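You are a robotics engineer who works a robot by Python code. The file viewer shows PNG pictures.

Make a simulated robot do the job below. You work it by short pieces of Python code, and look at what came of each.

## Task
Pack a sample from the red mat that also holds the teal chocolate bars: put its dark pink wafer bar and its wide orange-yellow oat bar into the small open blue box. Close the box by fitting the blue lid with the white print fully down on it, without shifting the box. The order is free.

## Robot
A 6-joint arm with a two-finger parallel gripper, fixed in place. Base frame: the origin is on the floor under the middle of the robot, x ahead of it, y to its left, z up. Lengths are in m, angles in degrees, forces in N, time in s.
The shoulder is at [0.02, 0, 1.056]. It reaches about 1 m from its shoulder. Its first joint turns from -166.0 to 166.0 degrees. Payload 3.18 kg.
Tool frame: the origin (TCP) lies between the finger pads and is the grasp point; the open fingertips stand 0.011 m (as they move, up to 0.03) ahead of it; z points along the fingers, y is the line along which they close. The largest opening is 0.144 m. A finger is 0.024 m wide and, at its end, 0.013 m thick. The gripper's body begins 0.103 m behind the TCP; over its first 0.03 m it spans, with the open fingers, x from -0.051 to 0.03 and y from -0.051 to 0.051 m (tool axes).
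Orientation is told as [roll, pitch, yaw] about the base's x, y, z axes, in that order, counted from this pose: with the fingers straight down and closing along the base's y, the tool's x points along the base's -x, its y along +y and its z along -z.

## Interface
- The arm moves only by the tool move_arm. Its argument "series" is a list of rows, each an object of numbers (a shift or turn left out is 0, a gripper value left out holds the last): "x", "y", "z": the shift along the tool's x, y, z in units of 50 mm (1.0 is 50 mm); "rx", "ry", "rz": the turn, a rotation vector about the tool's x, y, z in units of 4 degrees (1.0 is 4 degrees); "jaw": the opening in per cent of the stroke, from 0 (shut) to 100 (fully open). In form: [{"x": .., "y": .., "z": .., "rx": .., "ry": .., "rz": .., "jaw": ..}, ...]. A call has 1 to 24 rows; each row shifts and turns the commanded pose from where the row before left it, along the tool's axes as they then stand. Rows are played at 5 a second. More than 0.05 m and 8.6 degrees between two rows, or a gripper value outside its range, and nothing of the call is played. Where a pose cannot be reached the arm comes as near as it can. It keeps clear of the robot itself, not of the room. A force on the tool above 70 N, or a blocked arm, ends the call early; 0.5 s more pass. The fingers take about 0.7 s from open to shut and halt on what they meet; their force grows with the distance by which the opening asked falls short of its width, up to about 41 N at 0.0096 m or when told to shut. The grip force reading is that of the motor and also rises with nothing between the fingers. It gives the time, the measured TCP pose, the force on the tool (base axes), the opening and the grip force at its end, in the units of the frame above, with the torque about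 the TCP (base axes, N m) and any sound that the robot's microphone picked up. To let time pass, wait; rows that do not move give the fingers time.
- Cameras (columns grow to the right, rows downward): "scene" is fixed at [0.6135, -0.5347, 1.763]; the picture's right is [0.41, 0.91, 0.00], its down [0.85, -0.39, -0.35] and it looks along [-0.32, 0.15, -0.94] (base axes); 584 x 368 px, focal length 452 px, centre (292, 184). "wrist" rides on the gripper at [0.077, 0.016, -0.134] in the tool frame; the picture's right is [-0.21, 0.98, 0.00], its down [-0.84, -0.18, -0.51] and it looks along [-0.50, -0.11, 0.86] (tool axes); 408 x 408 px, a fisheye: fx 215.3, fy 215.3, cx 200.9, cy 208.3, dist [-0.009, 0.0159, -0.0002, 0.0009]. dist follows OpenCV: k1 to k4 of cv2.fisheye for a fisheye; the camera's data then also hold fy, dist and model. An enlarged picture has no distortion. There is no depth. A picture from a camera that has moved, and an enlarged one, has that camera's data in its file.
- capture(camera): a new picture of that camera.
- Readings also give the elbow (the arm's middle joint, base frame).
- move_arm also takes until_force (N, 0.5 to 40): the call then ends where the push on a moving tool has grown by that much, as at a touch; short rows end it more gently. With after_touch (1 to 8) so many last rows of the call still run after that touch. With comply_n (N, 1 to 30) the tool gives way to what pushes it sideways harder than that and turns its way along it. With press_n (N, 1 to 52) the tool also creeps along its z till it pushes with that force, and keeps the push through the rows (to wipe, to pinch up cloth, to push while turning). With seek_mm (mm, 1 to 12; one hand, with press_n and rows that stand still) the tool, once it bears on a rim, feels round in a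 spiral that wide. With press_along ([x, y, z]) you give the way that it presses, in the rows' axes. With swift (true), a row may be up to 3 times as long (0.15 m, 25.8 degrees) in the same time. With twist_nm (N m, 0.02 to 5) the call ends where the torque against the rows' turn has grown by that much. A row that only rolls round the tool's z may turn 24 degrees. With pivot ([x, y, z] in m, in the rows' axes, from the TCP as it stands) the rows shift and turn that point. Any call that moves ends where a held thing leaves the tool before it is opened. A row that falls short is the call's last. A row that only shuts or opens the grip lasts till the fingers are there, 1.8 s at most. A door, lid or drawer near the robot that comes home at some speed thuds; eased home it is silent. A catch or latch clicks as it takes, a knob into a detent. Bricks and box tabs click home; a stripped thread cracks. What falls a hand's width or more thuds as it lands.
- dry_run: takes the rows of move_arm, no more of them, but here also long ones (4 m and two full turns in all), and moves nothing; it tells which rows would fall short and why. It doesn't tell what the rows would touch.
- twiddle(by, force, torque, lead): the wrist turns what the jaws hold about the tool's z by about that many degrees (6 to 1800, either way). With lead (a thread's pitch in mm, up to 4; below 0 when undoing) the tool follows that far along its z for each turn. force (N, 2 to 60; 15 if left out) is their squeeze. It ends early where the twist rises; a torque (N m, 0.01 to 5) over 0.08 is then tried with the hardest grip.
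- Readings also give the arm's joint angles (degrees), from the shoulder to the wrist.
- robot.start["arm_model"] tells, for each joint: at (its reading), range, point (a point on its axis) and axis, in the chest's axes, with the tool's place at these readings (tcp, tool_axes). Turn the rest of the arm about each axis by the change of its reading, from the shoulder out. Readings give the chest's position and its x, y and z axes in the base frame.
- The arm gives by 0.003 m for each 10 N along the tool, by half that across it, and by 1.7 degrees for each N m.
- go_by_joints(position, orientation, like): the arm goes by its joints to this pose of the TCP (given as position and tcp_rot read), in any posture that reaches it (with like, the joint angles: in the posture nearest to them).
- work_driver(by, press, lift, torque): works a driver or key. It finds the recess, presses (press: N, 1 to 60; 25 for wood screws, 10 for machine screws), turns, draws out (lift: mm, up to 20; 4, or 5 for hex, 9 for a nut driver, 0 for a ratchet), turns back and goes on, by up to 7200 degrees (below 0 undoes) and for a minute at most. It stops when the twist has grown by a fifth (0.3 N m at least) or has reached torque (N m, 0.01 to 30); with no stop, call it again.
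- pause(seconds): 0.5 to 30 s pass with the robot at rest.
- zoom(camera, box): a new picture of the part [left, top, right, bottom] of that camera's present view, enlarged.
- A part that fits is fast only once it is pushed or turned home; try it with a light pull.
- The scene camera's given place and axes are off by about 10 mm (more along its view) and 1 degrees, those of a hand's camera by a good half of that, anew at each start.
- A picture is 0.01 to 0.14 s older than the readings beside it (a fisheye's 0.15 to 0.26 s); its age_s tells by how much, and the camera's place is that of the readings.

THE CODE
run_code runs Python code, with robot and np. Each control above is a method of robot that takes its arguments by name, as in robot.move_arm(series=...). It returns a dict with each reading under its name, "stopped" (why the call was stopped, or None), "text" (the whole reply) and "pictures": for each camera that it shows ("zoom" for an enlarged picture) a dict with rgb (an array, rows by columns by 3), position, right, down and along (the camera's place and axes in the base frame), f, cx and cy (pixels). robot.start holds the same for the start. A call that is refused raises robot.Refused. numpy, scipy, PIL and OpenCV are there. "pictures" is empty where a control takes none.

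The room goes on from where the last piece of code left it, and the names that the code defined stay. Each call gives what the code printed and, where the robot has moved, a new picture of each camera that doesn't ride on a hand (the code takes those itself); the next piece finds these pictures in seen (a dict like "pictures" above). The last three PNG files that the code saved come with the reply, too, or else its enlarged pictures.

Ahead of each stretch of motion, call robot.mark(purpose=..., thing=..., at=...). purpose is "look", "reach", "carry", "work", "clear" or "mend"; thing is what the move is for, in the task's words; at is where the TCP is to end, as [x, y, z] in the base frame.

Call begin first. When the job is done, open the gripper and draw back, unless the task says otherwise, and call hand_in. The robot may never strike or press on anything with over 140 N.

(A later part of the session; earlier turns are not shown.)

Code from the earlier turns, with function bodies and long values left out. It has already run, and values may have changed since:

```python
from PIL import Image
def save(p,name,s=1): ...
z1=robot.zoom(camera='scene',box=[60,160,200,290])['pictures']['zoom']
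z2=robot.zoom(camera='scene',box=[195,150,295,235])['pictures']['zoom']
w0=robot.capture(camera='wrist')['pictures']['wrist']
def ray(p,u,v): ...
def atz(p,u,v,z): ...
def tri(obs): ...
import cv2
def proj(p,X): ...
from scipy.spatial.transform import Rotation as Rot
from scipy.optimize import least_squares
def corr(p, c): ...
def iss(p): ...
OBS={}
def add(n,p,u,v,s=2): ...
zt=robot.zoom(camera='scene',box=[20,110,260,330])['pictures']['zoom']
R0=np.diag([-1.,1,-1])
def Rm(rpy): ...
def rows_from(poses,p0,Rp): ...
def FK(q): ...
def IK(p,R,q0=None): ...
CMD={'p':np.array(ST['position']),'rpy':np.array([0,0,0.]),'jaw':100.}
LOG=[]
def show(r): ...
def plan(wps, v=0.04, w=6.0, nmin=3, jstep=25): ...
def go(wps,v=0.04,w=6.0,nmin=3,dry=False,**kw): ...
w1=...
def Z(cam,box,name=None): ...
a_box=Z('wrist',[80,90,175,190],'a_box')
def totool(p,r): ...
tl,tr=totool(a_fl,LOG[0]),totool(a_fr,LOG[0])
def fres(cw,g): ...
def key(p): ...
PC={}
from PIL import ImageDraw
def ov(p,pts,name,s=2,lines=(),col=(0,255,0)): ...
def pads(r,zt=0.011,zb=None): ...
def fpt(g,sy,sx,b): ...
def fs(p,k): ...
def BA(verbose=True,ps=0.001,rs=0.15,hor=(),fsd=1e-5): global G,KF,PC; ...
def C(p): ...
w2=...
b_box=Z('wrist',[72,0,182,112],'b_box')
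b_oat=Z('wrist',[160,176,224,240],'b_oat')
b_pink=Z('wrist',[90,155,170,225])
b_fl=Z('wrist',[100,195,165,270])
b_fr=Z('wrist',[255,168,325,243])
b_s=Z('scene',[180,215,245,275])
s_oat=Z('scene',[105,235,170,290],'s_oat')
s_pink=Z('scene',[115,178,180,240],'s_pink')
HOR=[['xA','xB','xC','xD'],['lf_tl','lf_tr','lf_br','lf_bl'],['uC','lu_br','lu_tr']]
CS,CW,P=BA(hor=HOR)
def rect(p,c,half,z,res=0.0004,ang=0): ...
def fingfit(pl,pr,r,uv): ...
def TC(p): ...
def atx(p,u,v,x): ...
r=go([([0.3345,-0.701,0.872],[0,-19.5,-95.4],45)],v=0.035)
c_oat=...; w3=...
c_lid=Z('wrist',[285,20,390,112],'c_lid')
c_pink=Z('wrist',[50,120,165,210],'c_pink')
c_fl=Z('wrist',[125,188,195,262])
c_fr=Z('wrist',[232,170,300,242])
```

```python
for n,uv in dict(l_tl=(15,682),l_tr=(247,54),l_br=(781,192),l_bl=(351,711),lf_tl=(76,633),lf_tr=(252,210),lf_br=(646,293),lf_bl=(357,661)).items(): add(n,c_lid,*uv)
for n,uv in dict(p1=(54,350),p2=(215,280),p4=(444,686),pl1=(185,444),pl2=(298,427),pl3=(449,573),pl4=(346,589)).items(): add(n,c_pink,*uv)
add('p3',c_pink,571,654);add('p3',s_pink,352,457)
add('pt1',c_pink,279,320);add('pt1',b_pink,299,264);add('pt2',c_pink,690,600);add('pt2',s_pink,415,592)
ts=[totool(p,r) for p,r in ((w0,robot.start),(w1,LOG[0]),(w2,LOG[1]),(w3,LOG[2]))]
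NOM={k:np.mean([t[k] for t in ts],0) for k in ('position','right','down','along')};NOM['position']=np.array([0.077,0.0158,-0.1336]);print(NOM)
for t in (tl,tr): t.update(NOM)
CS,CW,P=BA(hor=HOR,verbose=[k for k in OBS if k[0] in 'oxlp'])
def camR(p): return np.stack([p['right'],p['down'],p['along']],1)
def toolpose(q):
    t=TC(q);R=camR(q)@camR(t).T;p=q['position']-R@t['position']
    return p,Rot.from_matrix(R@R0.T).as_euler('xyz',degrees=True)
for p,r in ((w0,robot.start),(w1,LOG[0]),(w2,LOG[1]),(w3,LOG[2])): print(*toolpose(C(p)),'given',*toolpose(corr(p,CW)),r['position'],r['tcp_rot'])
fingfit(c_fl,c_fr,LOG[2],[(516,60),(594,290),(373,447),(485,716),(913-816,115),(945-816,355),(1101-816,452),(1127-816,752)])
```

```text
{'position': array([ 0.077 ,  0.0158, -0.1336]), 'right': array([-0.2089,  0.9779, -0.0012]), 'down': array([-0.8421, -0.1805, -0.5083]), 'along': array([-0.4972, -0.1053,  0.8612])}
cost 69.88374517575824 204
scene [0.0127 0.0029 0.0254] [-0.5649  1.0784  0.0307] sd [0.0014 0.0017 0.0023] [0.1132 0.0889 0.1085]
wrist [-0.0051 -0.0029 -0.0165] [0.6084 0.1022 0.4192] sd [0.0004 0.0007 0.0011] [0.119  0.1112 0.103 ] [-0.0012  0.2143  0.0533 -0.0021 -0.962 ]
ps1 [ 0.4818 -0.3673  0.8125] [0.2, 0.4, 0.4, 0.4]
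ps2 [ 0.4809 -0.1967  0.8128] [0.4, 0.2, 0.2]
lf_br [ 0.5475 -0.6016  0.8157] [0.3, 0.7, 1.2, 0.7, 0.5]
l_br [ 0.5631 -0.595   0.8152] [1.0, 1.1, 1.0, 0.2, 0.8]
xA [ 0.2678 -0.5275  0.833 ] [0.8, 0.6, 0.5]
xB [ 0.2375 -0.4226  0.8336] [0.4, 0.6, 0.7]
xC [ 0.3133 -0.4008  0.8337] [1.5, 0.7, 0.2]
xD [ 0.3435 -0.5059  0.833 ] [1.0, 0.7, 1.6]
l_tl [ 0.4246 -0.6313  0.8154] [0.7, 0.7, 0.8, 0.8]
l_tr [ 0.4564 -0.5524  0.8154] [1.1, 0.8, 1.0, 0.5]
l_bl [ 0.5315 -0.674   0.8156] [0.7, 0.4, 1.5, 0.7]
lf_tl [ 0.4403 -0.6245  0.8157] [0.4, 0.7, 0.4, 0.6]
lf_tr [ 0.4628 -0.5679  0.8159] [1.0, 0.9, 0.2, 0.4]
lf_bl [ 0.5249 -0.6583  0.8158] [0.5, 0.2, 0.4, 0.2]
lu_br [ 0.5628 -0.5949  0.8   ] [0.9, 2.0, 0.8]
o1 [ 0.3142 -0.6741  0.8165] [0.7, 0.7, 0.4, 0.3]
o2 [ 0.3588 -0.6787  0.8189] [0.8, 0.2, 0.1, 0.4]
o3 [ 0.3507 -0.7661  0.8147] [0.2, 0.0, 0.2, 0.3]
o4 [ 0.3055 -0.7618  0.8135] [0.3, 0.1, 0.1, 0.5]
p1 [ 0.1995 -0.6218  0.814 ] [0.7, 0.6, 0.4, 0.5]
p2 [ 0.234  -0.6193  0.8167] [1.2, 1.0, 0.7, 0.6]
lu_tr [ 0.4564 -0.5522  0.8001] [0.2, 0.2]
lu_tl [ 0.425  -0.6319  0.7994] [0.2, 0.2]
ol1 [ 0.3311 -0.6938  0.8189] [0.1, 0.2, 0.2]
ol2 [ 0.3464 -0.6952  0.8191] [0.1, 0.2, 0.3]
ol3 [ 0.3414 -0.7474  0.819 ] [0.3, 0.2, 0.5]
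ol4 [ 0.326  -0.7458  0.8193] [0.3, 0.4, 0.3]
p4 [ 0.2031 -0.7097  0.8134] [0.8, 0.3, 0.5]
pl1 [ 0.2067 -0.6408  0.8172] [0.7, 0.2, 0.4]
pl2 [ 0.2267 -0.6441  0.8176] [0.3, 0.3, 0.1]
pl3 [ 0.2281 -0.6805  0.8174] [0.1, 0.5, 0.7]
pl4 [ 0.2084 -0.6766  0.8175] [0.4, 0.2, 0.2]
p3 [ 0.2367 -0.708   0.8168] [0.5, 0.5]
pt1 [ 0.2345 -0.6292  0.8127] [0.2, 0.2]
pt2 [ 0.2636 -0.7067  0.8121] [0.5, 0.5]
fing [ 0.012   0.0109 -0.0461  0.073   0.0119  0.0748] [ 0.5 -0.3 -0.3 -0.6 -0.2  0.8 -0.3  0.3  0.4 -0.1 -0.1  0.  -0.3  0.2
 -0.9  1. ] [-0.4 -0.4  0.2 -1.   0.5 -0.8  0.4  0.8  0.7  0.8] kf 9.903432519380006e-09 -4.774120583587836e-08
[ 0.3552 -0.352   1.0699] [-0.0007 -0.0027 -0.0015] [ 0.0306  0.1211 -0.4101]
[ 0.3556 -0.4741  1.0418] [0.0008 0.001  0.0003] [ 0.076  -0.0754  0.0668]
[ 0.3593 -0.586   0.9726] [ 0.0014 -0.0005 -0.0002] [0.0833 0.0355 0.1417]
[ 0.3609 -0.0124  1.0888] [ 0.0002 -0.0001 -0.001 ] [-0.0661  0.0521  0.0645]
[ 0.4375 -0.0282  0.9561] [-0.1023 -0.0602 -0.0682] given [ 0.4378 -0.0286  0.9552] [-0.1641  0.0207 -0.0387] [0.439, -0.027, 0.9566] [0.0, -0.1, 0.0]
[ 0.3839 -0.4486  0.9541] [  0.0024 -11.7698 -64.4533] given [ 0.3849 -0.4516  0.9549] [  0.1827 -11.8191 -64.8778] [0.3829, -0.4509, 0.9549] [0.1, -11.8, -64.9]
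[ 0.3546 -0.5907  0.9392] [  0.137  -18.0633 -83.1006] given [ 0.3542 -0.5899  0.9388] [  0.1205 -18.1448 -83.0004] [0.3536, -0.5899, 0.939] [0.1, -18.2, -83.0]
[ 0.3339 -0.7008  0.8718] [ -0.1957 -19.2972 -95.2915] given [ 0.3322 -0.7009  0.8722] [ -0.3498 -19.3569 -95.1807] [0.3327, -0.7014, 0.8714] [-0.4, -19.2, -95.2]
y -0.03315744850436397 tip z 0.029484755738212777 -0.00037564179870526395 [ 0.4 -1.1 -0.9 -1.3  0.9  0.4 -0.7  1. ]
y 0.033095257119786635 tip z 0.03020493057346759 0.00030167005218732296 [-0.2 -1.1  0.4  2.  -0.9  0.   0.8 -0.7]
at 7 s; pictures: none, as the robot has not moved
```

```python
def sweep(p1,p2,c,h=.012,zs=np.arange(0.798,0.816,0.0005)):
  sc=[]
  for z in zs:
    a=rect(p1,c,(h,h),z).astype(float).sum(2);b=rect(p2,c,(h,h),z).astype(float).sum(2)
    a=cv2.GaussianBlur(a,(0,0),1)-cv2.GaussianBlur(a,(0,0),6);b=cv2.GaussianBlur(b,(0,0),1)-cv2.GaussianBlur(b,(0,0),6)
    sc.append((round(float(np.corrcoef(a.ravel(),b.ravel())[0,1]),2),round(float(z),4)))
  return max(sc)
for c in ([0.375,-0.72],[0.295,-0.73],[0.345,-0.79],[0.375,-0.69]): print(c,sweep(s_oat,c_oat,c),sweep(b_oat,c_oat,c))
for c in ([0.185,-0.67],[0.255,-0.728],[0.18,-0.65]): print(c,sweep(s_pink,c_pink,c,.01),sweep(b_pink,c_pink,c,.01))
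im=rect(z1,[0.25,-0.70],(.13,.11),0.8165,res=0.0003);Image.fromarray(im).save('top.png')
```

```text
[0.375, -0.72] (0.93, 0.805) (0.94, 0.8045)
[0.295, -0.73] (0.52, 0.8055) (0.53, 0.8005)
[0.345, -0.79] (0.94, 0.8055) (0.85, 0.806)
[0.375, -0.69] (0.9, 0.805) (0.93, 0.805)
[0.185, -0.67] (0.29, 0.8075) (0.6, 0.8075)
[0.255, -0.728] (0.8, 0.8055) (0.03, 0.8025)
[0.18, -0.65] (0.97, 0.805) (0.34, 0.8145)
at 7 s; pictures: top.png
```

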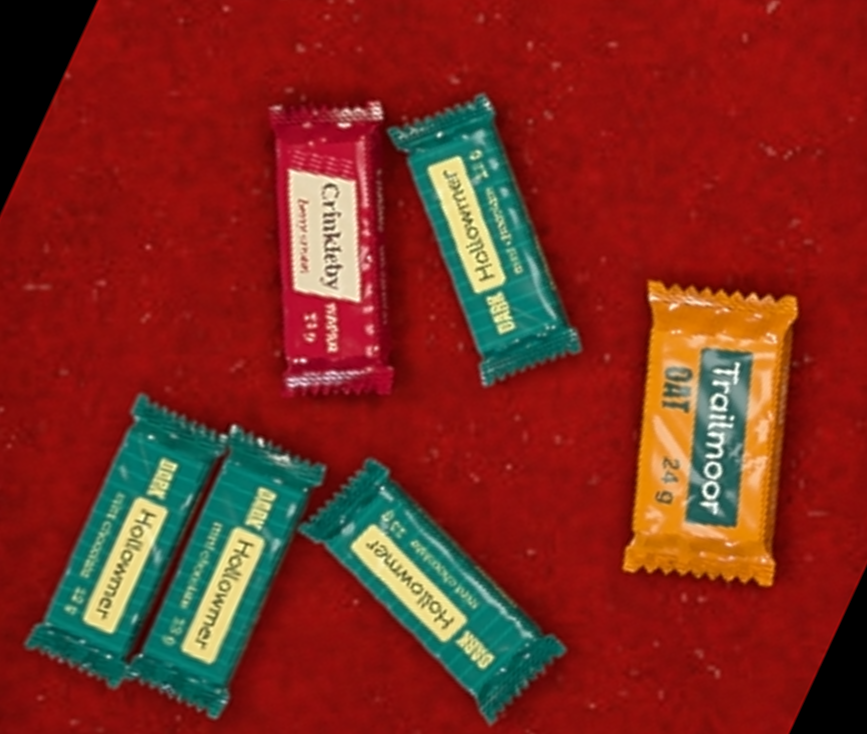

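```python
def jaw(j):
    r=robot.move_arm(series=[{'jaw':float(j)}]);LOG.append(r);show(r);CMD['jaw']=float(j);return r
r=go([([0.3336,-0.7122,0.8395],None,40)],v=0.012,until_force=6)
if r and not r['stopped']:
    r=jaw(25.7)
    d_oat=Z('wrist',[150,135,275,255]);ov(d_oat,np.array([P[k] for k in P if k[0]=='o']),'d_oat.png',2)
```

```text
{'stopped': None, 'clock': 8.8, 'position': [0.3319, -0.7108, 0.8398], 'tcp_rot': [0.0, -19.5, -95.4], 'force': [1.1, 0.2, -0.2], 'moment': [0.03, 0.01, -0.01], 'opening': 0.0572, 'finger_force': 0.1, 'joint angles': [62.8, 65.8, 0.0, 46.6, -13.1, 51.6, 39.2]} []
{'stopped': None, 'clock': 9.6, 'position': [0.3319, -0.7108, 0.8398], 'tcp_rot': [0.0, -19.5, -95.4], 'force': [0.4, 0.0, 0.6], 'moment': [0.01, -0.01, -0.02], 'opening': 0.0399, 'finger_force': 8.8, 'joint angles': [62.8, 65.8, 0.0, 46.6, -13.1, 51.6, 39.2]} []
at 10 s; pictures: scene, d_oat.png
```

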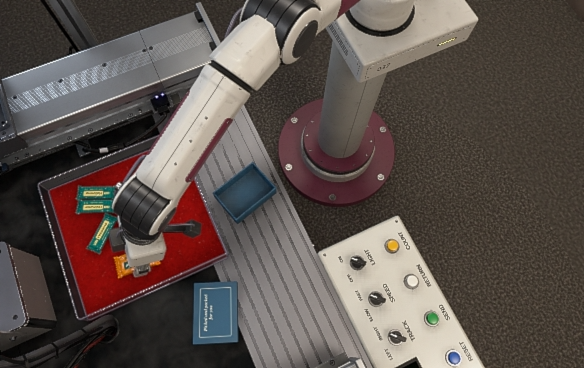

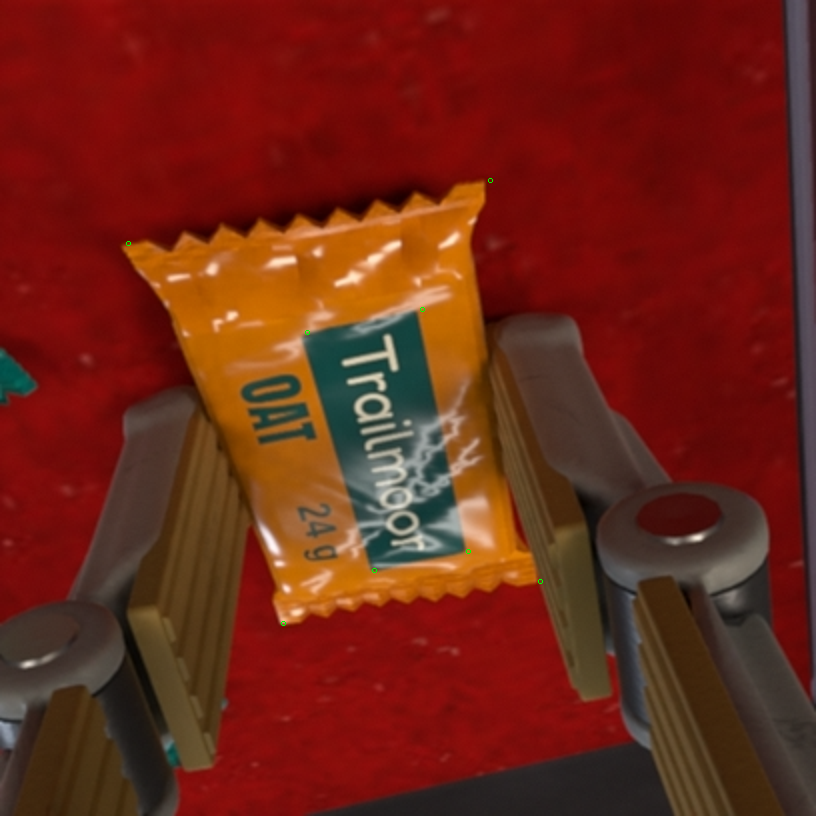

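```python
robot.mark(purpose='carry',thing='wide orange-yellow oat bar',at=[0.289,-0.4565,0.837])
r=go([([0.333,-0.700,0.880],[0,-19.5,-95],None),([0.318,-0.62,0.912],[0,-19.5,-87],None),([0.296,-0.50,0.905],[0,-19.5,-76.5],None),([0.289,-0.4565,0.882],[0,-19.5,-73.9],None)],v=0.033)
if r:
    w4=robot.capture(camera='wrist')['pictures']['wrist'];ov(w4,np.array(list(P.values())),'w4.png',2)
    e_box=Z('wrist',[115,110,275,250]);ov(e_box,np.array([P[k] for k in P if k[0] in 'xiu']),'e_box.png',2)
    e_s=Z('scene',[195,150,295,235],'e_s')
```

```text
{'stopped': None, 'clock': 12.7, 'position': [0.2879, -0.4563, 0.8838], 'tcp_rot': [-0.1, -19.1, -74.0], 'force': [0.0, 0.2, -0.2], 'moment': [0.0, -0.02, -0.02], 'opening': 0.0399, 'finger_force': 8.6, 'joint angles': [56.7, 28.0, 0.0, 116.5, -18.3, 18.1, 33.7]} []
at 13 s; pictures: scene, w4.png, e_box.png, e_s.png
```

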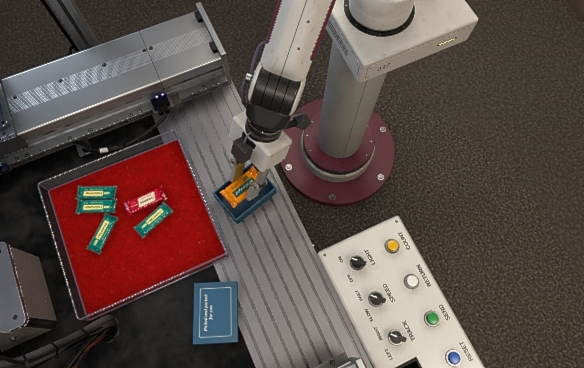

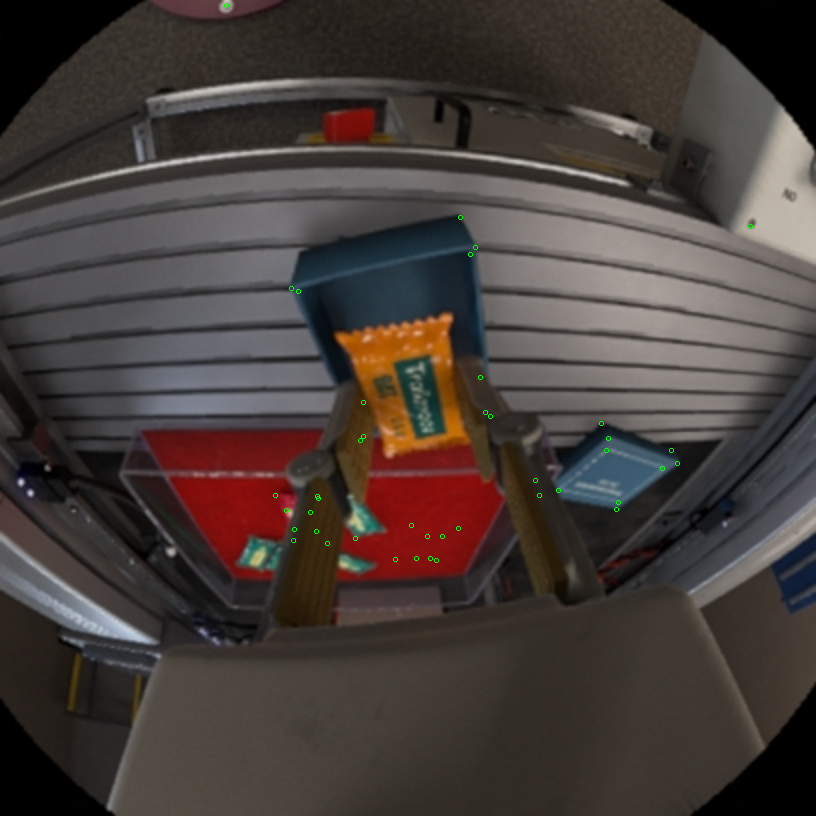

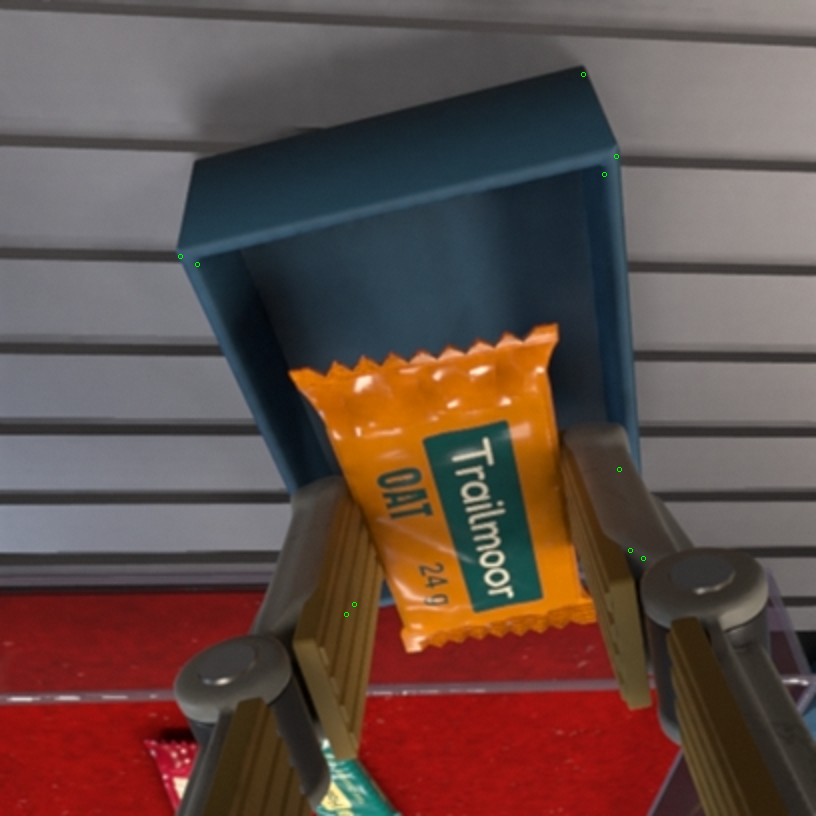

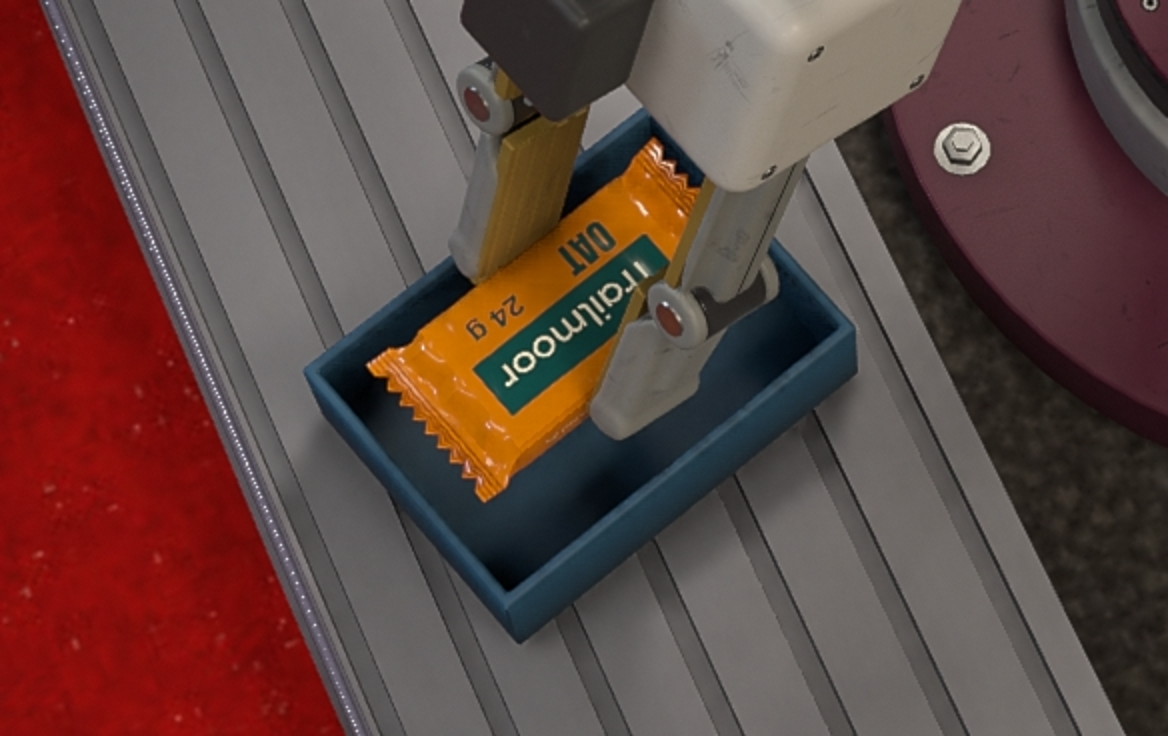

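```python
e_lid=Z('wrist',[272,200,345,265],'e_lid');e_ps=Z('wrist',[350,85,400,135],'e_ps');e_b=Z('wrist',[138,98,248,200],'e_b')
```

```text
at 13 s; pictures: e_lid.png, e_ps.png, e_b.png
```

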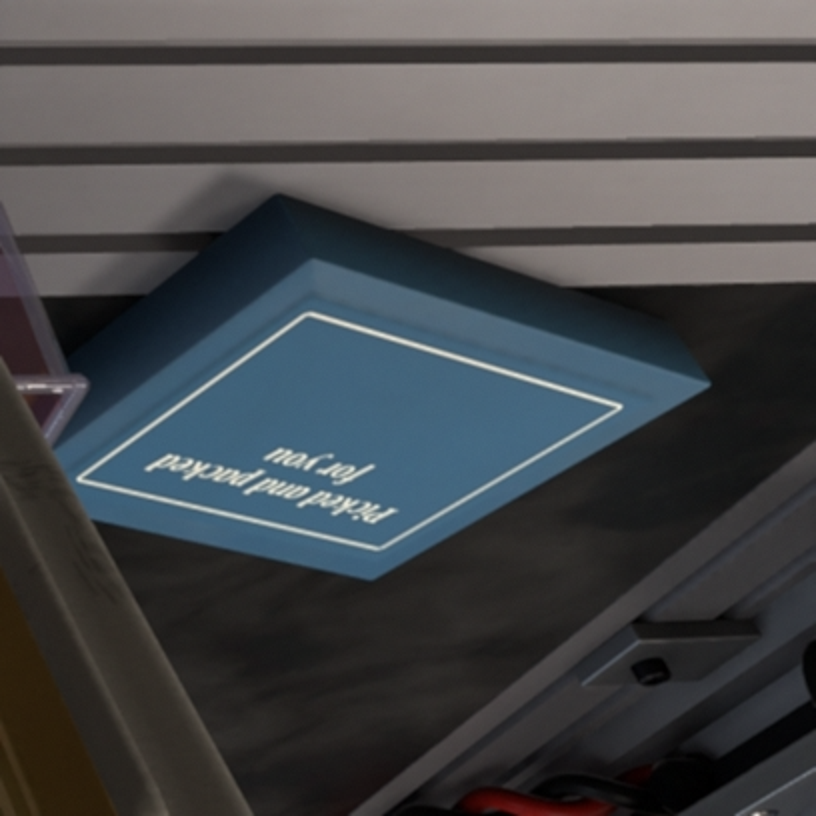

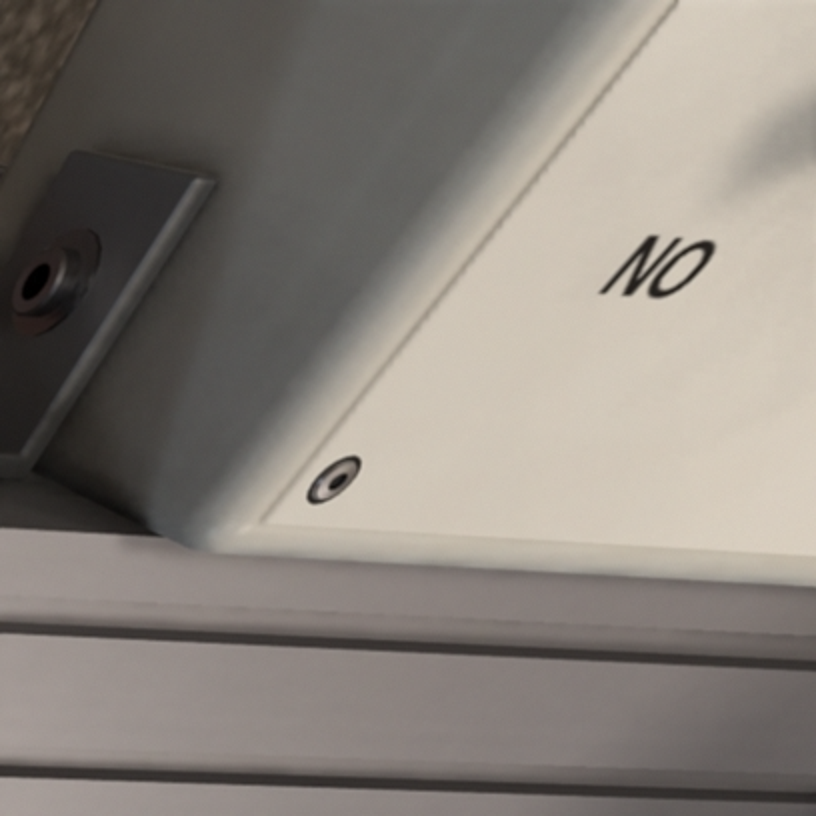

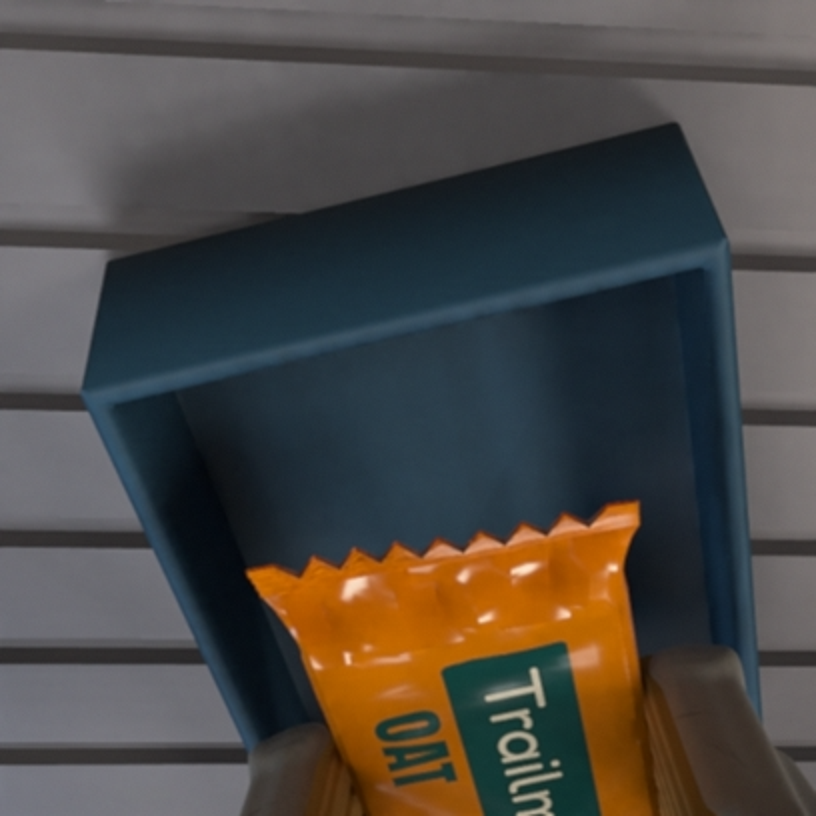

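```python
for n,uv in dict(l_tr=(313,258),l_br=(712,383),l_bl=(373,581),lf_tl=(78,480),lf_tr=(308,314),lf_br=(623,406),lf_bl=(379,549),lu_tr=(279,193)).items(): add(n,e_lid,*uv)
add('ps1',e_ps,335,480)
for n,uv in dict(xB=(80,394),xC=(729,240),uC=(677,121),uB=(108,261)).items(): add(n,e_b,*uv)
add('uB',a_box,203,174)
for n,a,b in [('oe1',(654,138),(289,371)),('oe4',(366,367),(407,653)),('oel1',(646,234),(423,438)),('oel3',(513,416),(544,597)),('oel4',(472,369),(475,613))]: add(n,e_s,*a);add(n,e_box,*b)
CS,CW,P=BA(hor=HOR,verbose=[k for k in OBS if k[0] in 'xiul' or k[:2]=='oe'])
def boxframe():
    c=np.mean([P[k] for k in ('xA','xB','xC','xD')],0);u=P['xA']-P['xB']+P['xD']-P['xC'];v=P['xC']-P['xB']+P['xD']-P['xA']
    a=np.arctan2(u[1]-v[0],u[0]+v[1]);print('box',c,np.degrees(a),np.linalg.norm(u)/2,np.linalg.norm(v)/2)
    return c,np.degrees(a),Rot.from_euler('z',a).as_matrix()
BC,BY,BR=boxframe()
for k in ('iA','iB','iC','iD','oe1','oe4','oel1','oel3','oel4'): print(k,(P[k]-BC)@BR)
tp,tr_=toolpose(C(w4));print(tp,tr_,CMD);print('tip',(tp+Rm(tr_)@[0,0,0.03]-BC)@BR)
```

```text
cost 75.09964425726008 234
scene [0.0126 0.0035 0.0253] [-0.5244  1.0865  0.049 ] sd [0.0013 0.0016 0.0022] [0.1055 0.0876 0.105 ]
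wrist [-0.005  -0.0029 -0.016 ] [0.6295 0.0721 0.4476] sd [0.0004 0.0007 0.001 ] [0.1104 0.1027 0.0993] [-0.0012  0.2142  0.0543 -0.0018 -0.9839]
lf_br [ 0.5475 -0.6016  0.8154] [0.3, 0.7, 1.1, 0.7, 0.5, 0.2]
l_br [ 0.5631 -0.595   0.8148] [0.9, 1.1, 1.0, 0.1, 0.7, 0.4]
xA [ 0.2677 -0.5274  0.8328] [0.8, 0.6, 0.5]
xB [ 0.2373 -0.4225  0.8333] [0.7, 0.4, 1.0, 0.8]
xC [ 0.3133 -0.4006  0.8333] [1.8, 0.7, 0.2, 0.8]
xD [ 0.3434 -0.5058  0.8327] [1.0, 0.7, 1.6]
iA [ 0.2696 -0.5243  0.8322] [0.4, 0.6, 0.8]
iB [ 0.2402 -0.4243  0.8326] [1.5, 0.7, 1.1]
iC [ 0.3116 -0.4037  0.8342] [1.2, 0.7, 0.6]
iD [ 0.3398 -0.504   0.8317] [0.7, 0.8, 0.9]
uC [ 0.3132 -0.4006  0.7997] [0.2, 0.3, 0.2]
uD [ 0.3434 -0.5053  0.8002] [0.3, 0.3]
l_tl [ 0.4245 -0.6313  0.8151] [0.7, 0.7, 0.8, 0.8]
l_tr [ 0.4563 -0.5523  0.8151] [1.0, 0.7, 1.1, 0.7, 0.4]
l_bl [ 0.5314 -0.674   0.8152] [0.8, 0.3, 1.5, 0.8, 0.3]
lf_tl [ 0.4402 -0.6244  0.8155] [0.4, 0.9, 0.2, 0.6, 0.6]
lf_tr [ 0.4627 -0.5679  0.8156] [1.0, 0.9, 0.2, 0.6, 0.3]
lf_bl [ 0.5247 -0.6583  0.8154] [0.4, 0.4, 0.4, 0.3, 0.4]
lu_br [ 0.5628 -0.5948  0.7996] [0.8, 2.0, 0.8]
lu_tr [ 0.4563 -0.5521  0.8   ] [0.1, 0.3, 0.4]
lu_tl [ 0.4248 -0.6318  0.7992] [0.2, 0.2]
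uB [ 0.2376 -0.4221  0.8003] [0.0, 0.0]
oe1 [ 0.2576 -0.4286  0.8596] [0.1, 0.1]
oe4 [ 0.2817 -0.5135  0.8563] [0.1, 0.1]
oel1 [ 0.2806 -0.4404  0.8627] [0.1, 0.1]
oel3 [ 0.3096 -0.4867  0.8617] [0.2, 0.2]
oel4 [ 0.295  -0.491   0.8623] [0.1, 0.1]
fing [ 0.012   0.011  -0.0458  0.073   0.0119  0.0747] [ 0.4 -0.3 -0.3 -0.5 -0.2  0.7 -0.2  0.3  0.4 -0.1 -0.1  0.1 -0.2  0.1
 -0.8  0.9] [-0.3 -0.3  0.2 -0.8  0.5 -0.7  0.3  0.7  0.5  0.7] kf 1.3891774972617624e-08 -4.1520442755547545e-08
[ 0.2721 -0.3394  0.9842] [-0.0002  0.0004  0.0016] [-0.0216 -0.0015  0.1472]
[ 0.3552 -0.352   1.0699] [-0.0007 -0.0028 -0.0019] [ 0.0277  0.1112 -0.4405]
[ 0.3556 -0.4741  1.0418] [ 0.0007  0.001  -0.    ] [ 0.0881 -0.0842  0.0319]
[ 0.3593 -0.586   0.9726] [ 0.0013 -0.0007 -0.0005] [0.0795 0.0277 0.1033]
[ 0.3609 -0.0124  1.0888] [ 0.0003  0.     -0.0011] [-0.0526  0.0637  0.0473]
box [ 0.2904 -0.4641  0.833 ] -73.96147379662848 0.10936890719055205 0.07890620333195533
iA [ 0.0521 -0.0367 -0.0009]
iB [-0.0521 -0.0373 -0.0004]
iC [-0.0522  0.0371  0.0011]
iD [ 0.052   0.0364 -0.0014]
oe1 [-0.0432 -0.0217  0.0266]
oe4 [ 0.0451 -0.022   0.0232]
oel1 [-0.0254 -0.0029  0.0296]
oel3 [0.027  0.0123 0.0286]
oel4 [ 0.0272 -0.003   0.0293]
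[ 0.2889 -0.4574  0.8825] [ -0.0018 -19.1759 -74.0612] {'p': array([ 0.289 , -0.4565,  0.882 ]), 'rpy': array([  0. , -19.5, -73.9]), 'jaw': np.float64(25.7)}
tip [0.003  0.0004 0.0212]
at 13 s; pictures: none, as the robot has not moved
```

```python
tgt=CMD['p']+BR@[-0.0008,-0.0003,0];tgt[2]=0.8366
r=go([(tgt,None,None)],v=0.012,until_force=3)
f_box=Z('wrist',[115,130,275,260],'f_box');f_s=Z('scene',[195,150,295,235],'f_s')
```

```text
{'stopped': "stopped in row 6: the force on the tool changed by as much as was asked; the commanded pose now lies on the row's line, as far along as the tool got", 'clock': 15.5, 'position': [0.287, -0.4555, 0.8387], 'tcp_rot': [-0.1, -19.2, -74.0], 'force': [0.3, 0.5, 0.0], 'moment': [-0.03, -0.02, 0.01], 'opening': 0.0399, 'finger_force': 8.7, 'joint angles': [56.8, 33.2, 0.0, 117.8, -27.8, 11.9, 43.6]} []
clock: 15.5
position: [0.287, -0.4555, 0.8387]
tcp_rot: [-0.1, -19.2, -74.0]
force: [0.3, 0.5, 0.0]
moment: [-0.03, -0.02, 0.01]
opening: 0.0399
finger_force: 8.7
joint angles: [56.8, 33.2, 0.0, 117.8, -27.8, 11.9, 43.6]
elbow: [0.1539, -0.2053, 1.3656]
joints allow a turn about the tool's z of: [130.0, -220.0]
chest position: [0.0, -0.0008, 1.0565]
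chest axes: [[1.0, 0.0, 0.0], [0.0, 1.0, 0.0], [0.0, 0.0, 1.0]]
stopped in row 6: the force on the tool changed by as much as was asked; the commanded pose now lies on the row's line, as far along as the tool got
at 16 s; pictures: scene, f_box.png, f_s.png
```

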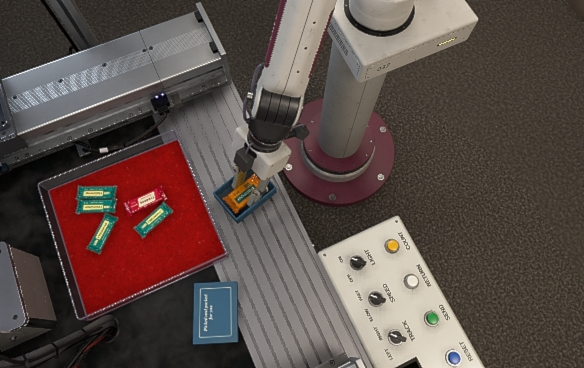

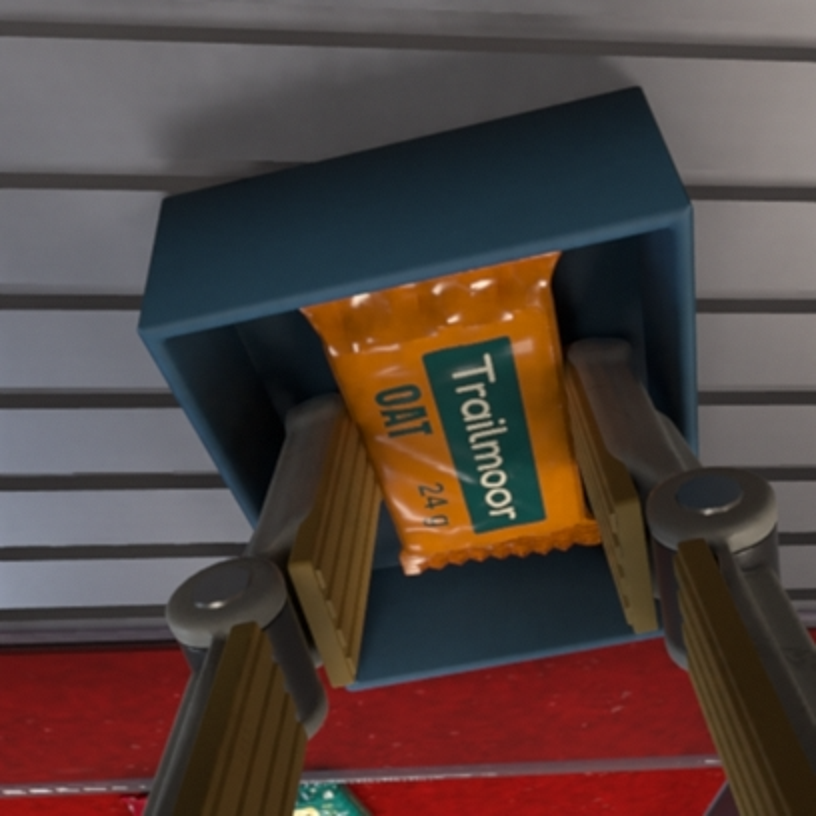

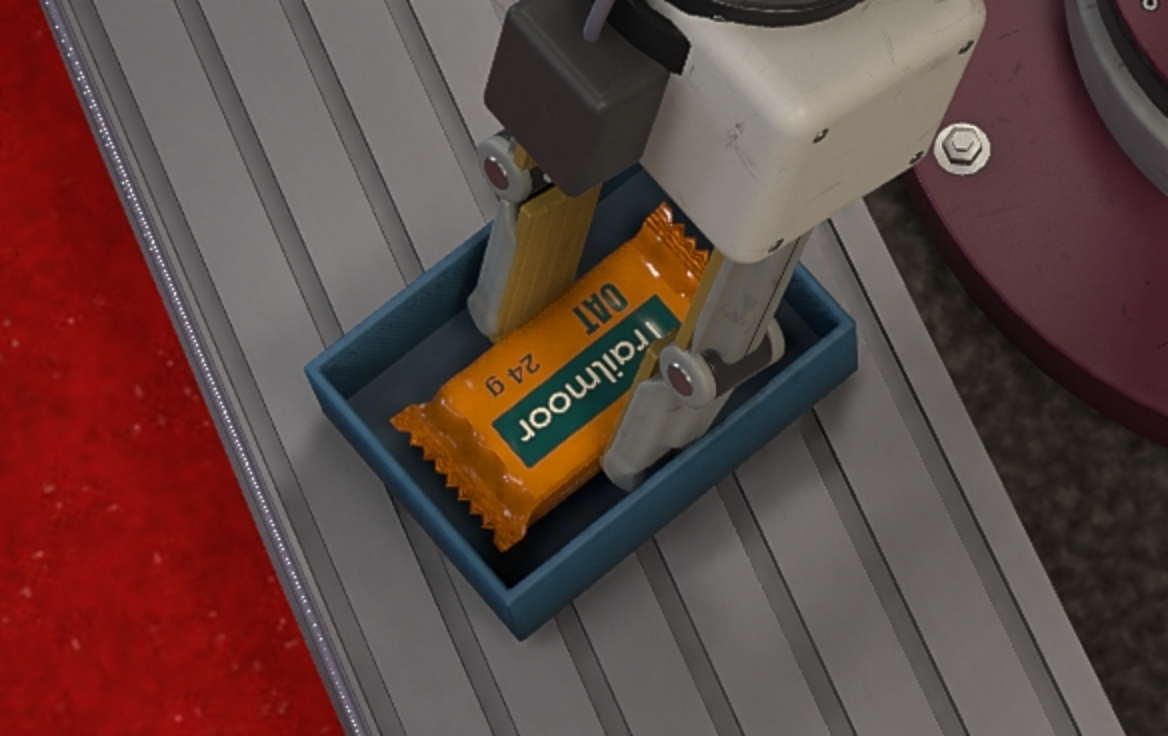

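```python
f_lid=Z('wrist',[272,170,370,250],'f_lid')
def localcam(obs):
    p0=obs[0][0]
    def f(x): return np.r_[x[:3]/0.001,x[3:]/np.radians(0.15),np.concatenate([(proj(corr(p,CW+x),X)[0]-[u/2,v/2])/0.7 for p,X,u,v in obs])]
    s=least_squares(f,np.zeros(6));PC[key(p0)]=s.x;print('local',s.x[:3],np.degrees(s.x[3:]),s.fun[6:].round(1))
for n,a,b in [('l1',(656,295),(422,355)),('l3',(529,468),(546,520)),('l4',(491,423),(475,535)),('xC',(856,323),(692,205))]:
    x,e=tri([(C(f_s),a[0]/2,a[1]/2),(C(f_box),b[0]/2,b[1]/2)]);print(n,x,(x-BC)@BR,e)
tp,tr_=toolpose(C(f_box));print(tp,tr_);print('tip',(tp+Rm(tr_)@[0,0,0.03]-BC)@BR)
a=rect(z2,BC,(.07,.055),0.833,0.0002,BY);b=rect(f_s,BC,(.07,.055),0.833,0.0002,BY)
Image.fromarray(np.hstack([a,b])).save('cmp.png')
for uv in [(1167-816,255),(1200-816,290),(1275-816,370)]: print([atx(TC(c_fr),*uv,x) for x in (0.011,0.006,0.0)])
f_s2=Z('scene',[225,175,275,220],'f_s2')
```

```text
l1 [ 0.2794 -0.4404  0.8172] [-0.0258 -0.004  -0.0158] [0.0, 0.0]
l3 [ 0.3083 -0.4865  0.817 ] [ 0.0265  0.011  -0.016 ] [0.0002, 0.0002]
l4 [ 0.2937 -0.4906  0.8175] [ 0.0264 -0.0041 -0.0156] [0.0001, 0.0001]
xC [ 0.3124 -0.3998  0.8327] [-0.0557  0.0389 -0.0004] [0.0003, 0.0003]
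[ 0.2877 -0.4563  0.838 ] [ -0.0708 -19.2161 -73.9582]
tip [ 0.0017 -0.0005 -0.0234]
[array([ 0.011 ,  0.0459, -0.0014]), array([0.006, 0.048, 0.008]), array([0.    , 0.0505, 0.0192])]
[array([ 0.011 ,  0.0465, -0.0073]), array([0.006 , 0.0487, 0.0016]), array([0.    , 0.0513, 0.0124])]
[array([ 0.011 ,  0.048 , -0.0195]), array([ 0.006 ,  0.0502, -0.0114]), array([ 0.    ,  0.0529, -0.0016])]
at 16 s; pictures: f_lid.png, cmp.png, f_s2.png
```

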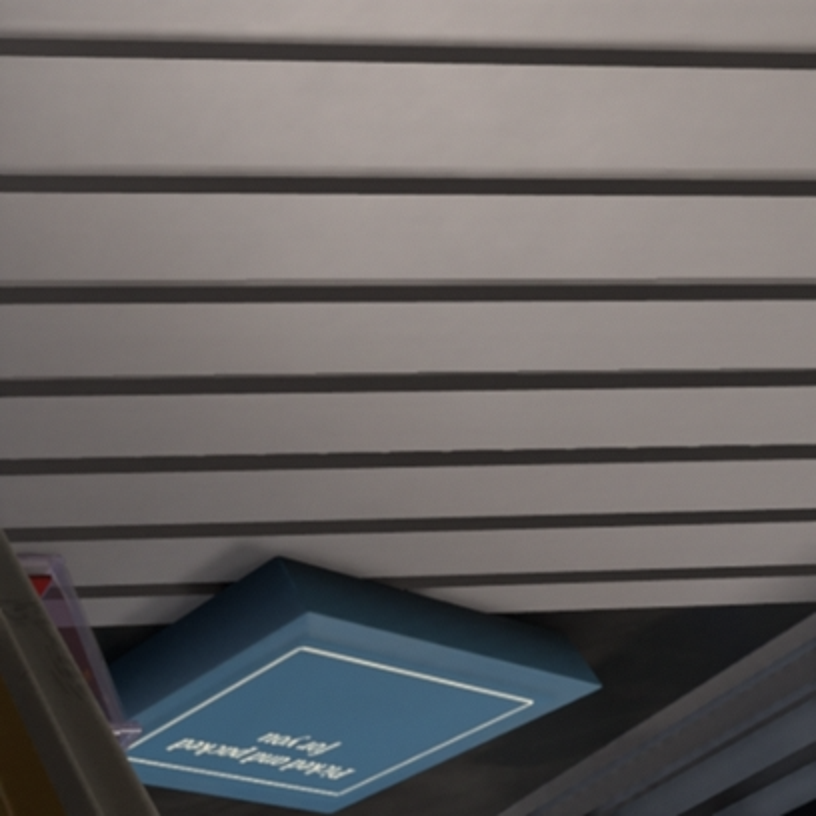

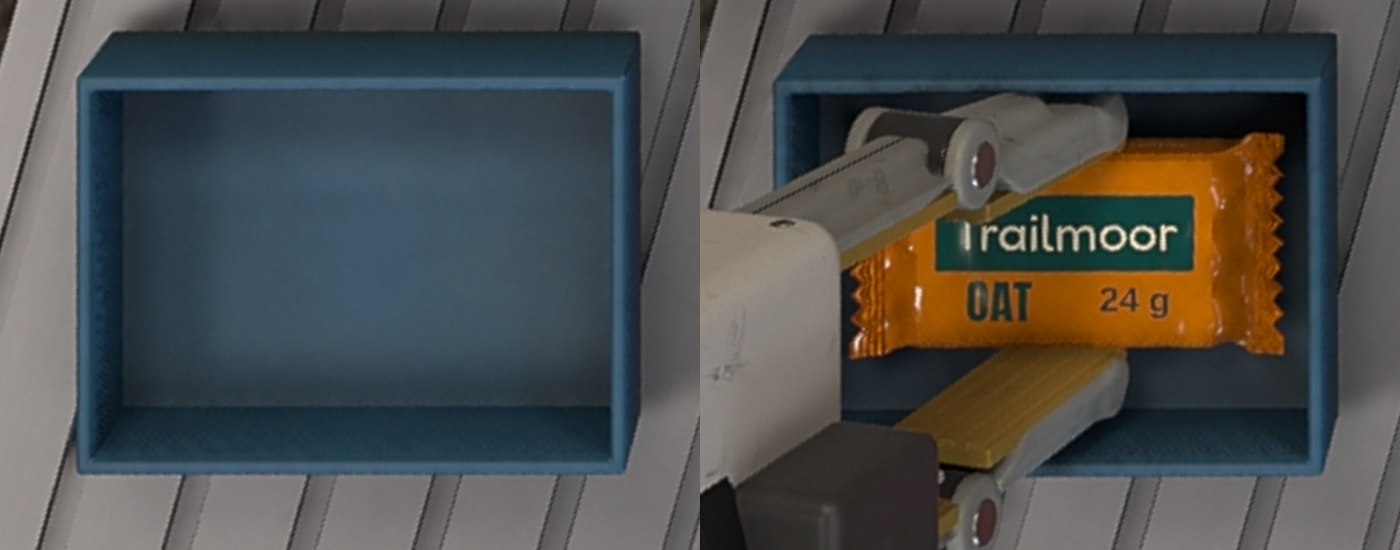

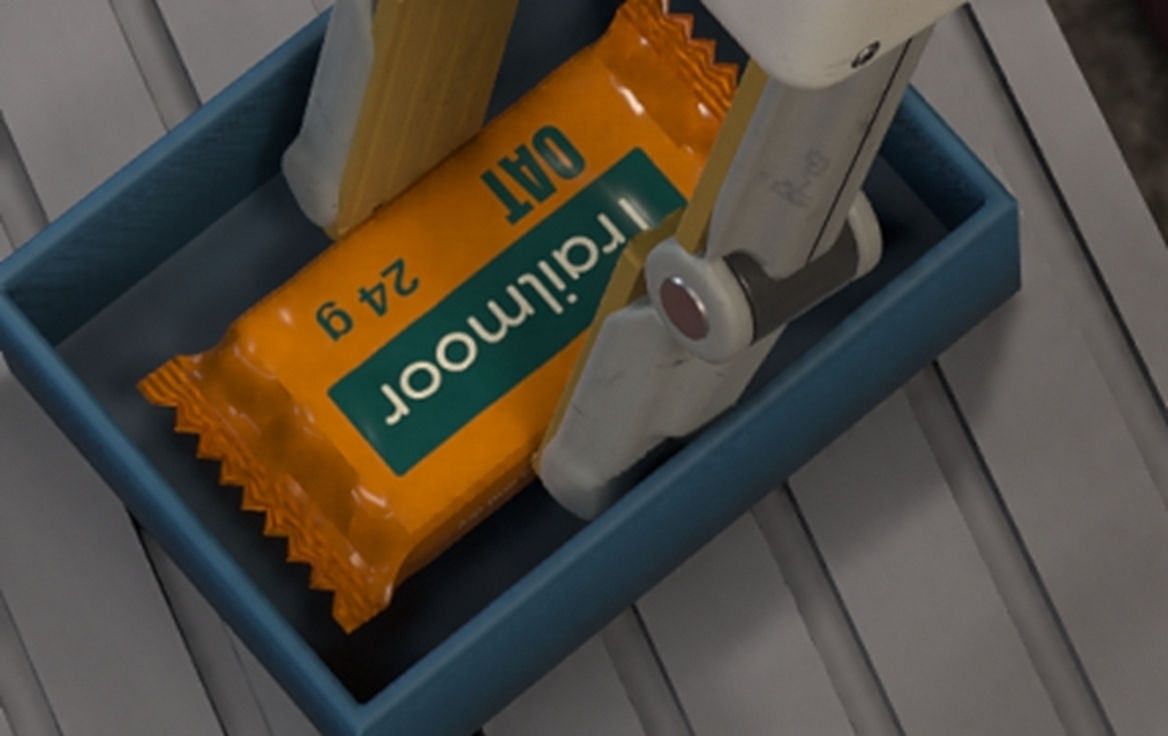

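```python
CMD['p']=np.array([0.2881,-0.4560,0.8378]);CMD['rpy']=np.array([0,-19.5,-73.9])
robot.mark(purpose='clear',thing='wide orange-yellow oat bar',at=[0.288,-0.456,0.885])
r=jaw(29.2)
g_s=Z('scene',[195,150,295,235],'g_s');g_box=Z('wrist',[115,130,275,260],'g_box')
```

```text
{'stopped': None, 'clock': 16.2, 'position': [0.287, -0.4555, 0.8387], 'tcp_rot': [-0.1, -19.2, -74.0], 'force': [0.3, -0.6, 0.1], 'moment': [-0.01, 0.0, -0.03], 'opening': 0.0417, 'finger_force': 0.1, 'joint angles': [56.8, 33.2, 0.0, 117.8, -27.8, 11.9, 43.6]} []
at 16 s; pictures: scene, g_s.png, g_box.png
```

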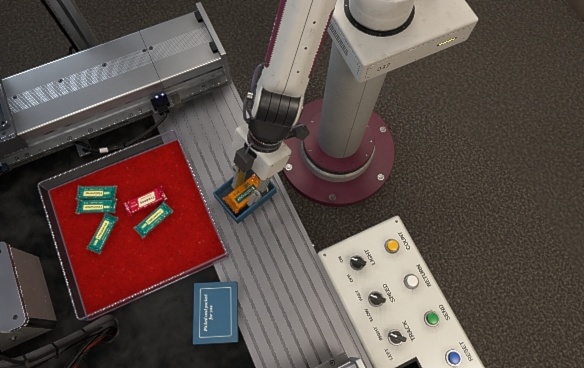

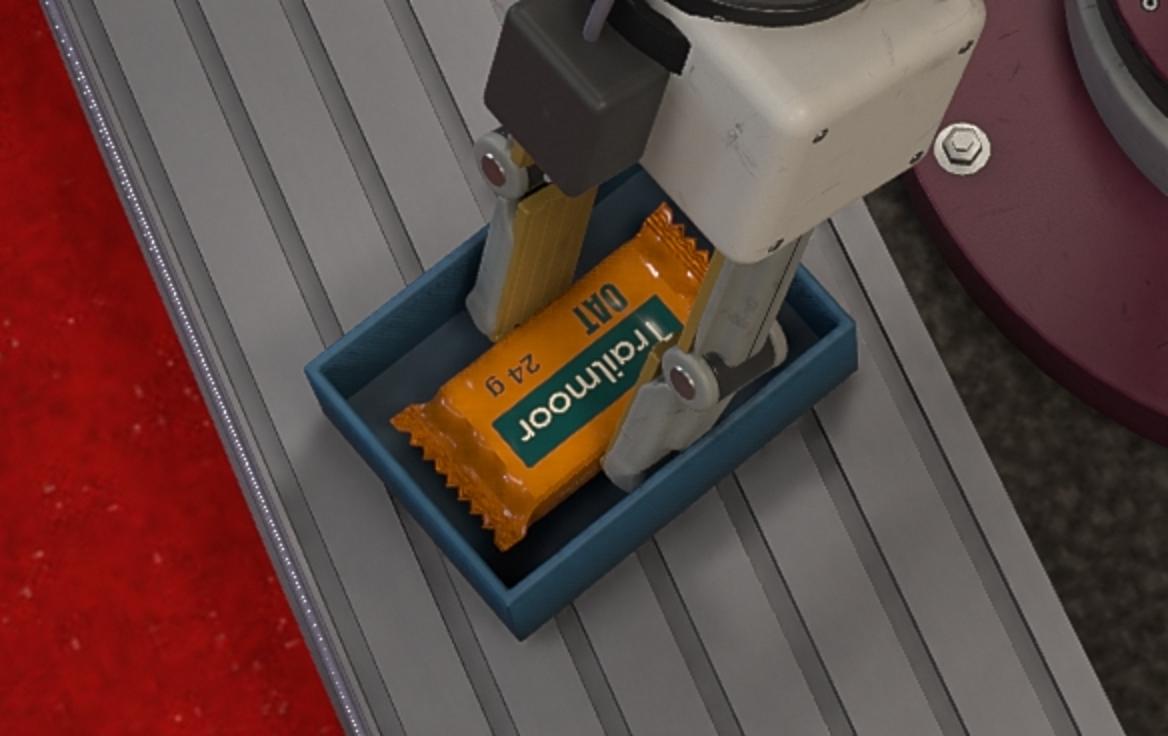

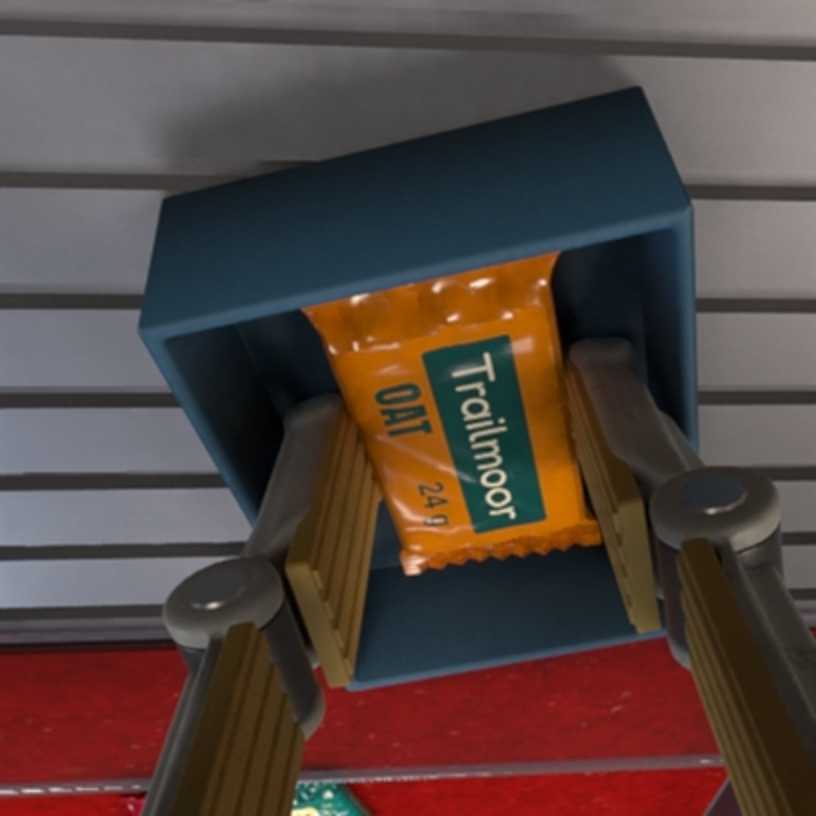

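```python
r=go([([0.2885,-0.4562,0.882],None,None)],v=0.013)
g_s=Z('scene',[195,150,295,235],'g_s');g_box=Z('wrist',[115,110,275,250],'g_box')
im=rect(s_pink,[0.225,-0.68],(.06,.065),0.8135,res=0.00016);im=Image.fromarray(im);d=ImageDraw.Draw(im)
pc_=np.mean([P[k] for k in ('p1','p2','p3','p4')],0);u=P['p4']-P['p1']+P['p3']-P['p2'];PY=np.degrees(np.arctan2(u[1],u[0]));print(pc_,PY)
PR=Rot.from_euler('z',PY,degrees=True).as_matrix()
def px(X): return ((X[0]-0.165)/0.00016,(-0.615-X[1])/0.00016)
for s in (-1,1):
    for off,col in ((0.014,'lime'),):
        L=[px(pc_+PR@[off+a,s*b,0]) for a,b in ((-.012,.019),(.012,.019),(.012,.0325),(-.012,.0325),(-.012,.019))];d.line(L,fill=col)
im.save('top.png')
```

```text
{'stopped': None, 'clock': 17.9, 'position': [0.2869, -0.4556, 0.8816], 'tcp_rot': [-0.1, -19.2, -74.0], 'force': [0.6, 0.2, -0.9], 'moment': [0.01, 0.01, 0.0], 'opening': 0.0417, 'finger_force': 0.1, 'joint angles': [56.8, 28.0, 0.0, 116.7, -18.5, 17.7, 34.0]} []
[ 0.2182 -0.6646  0.815 ] -87.98107556144016
at 18 s; pictures: scene, g_s.png, g_box.png, top.png
```

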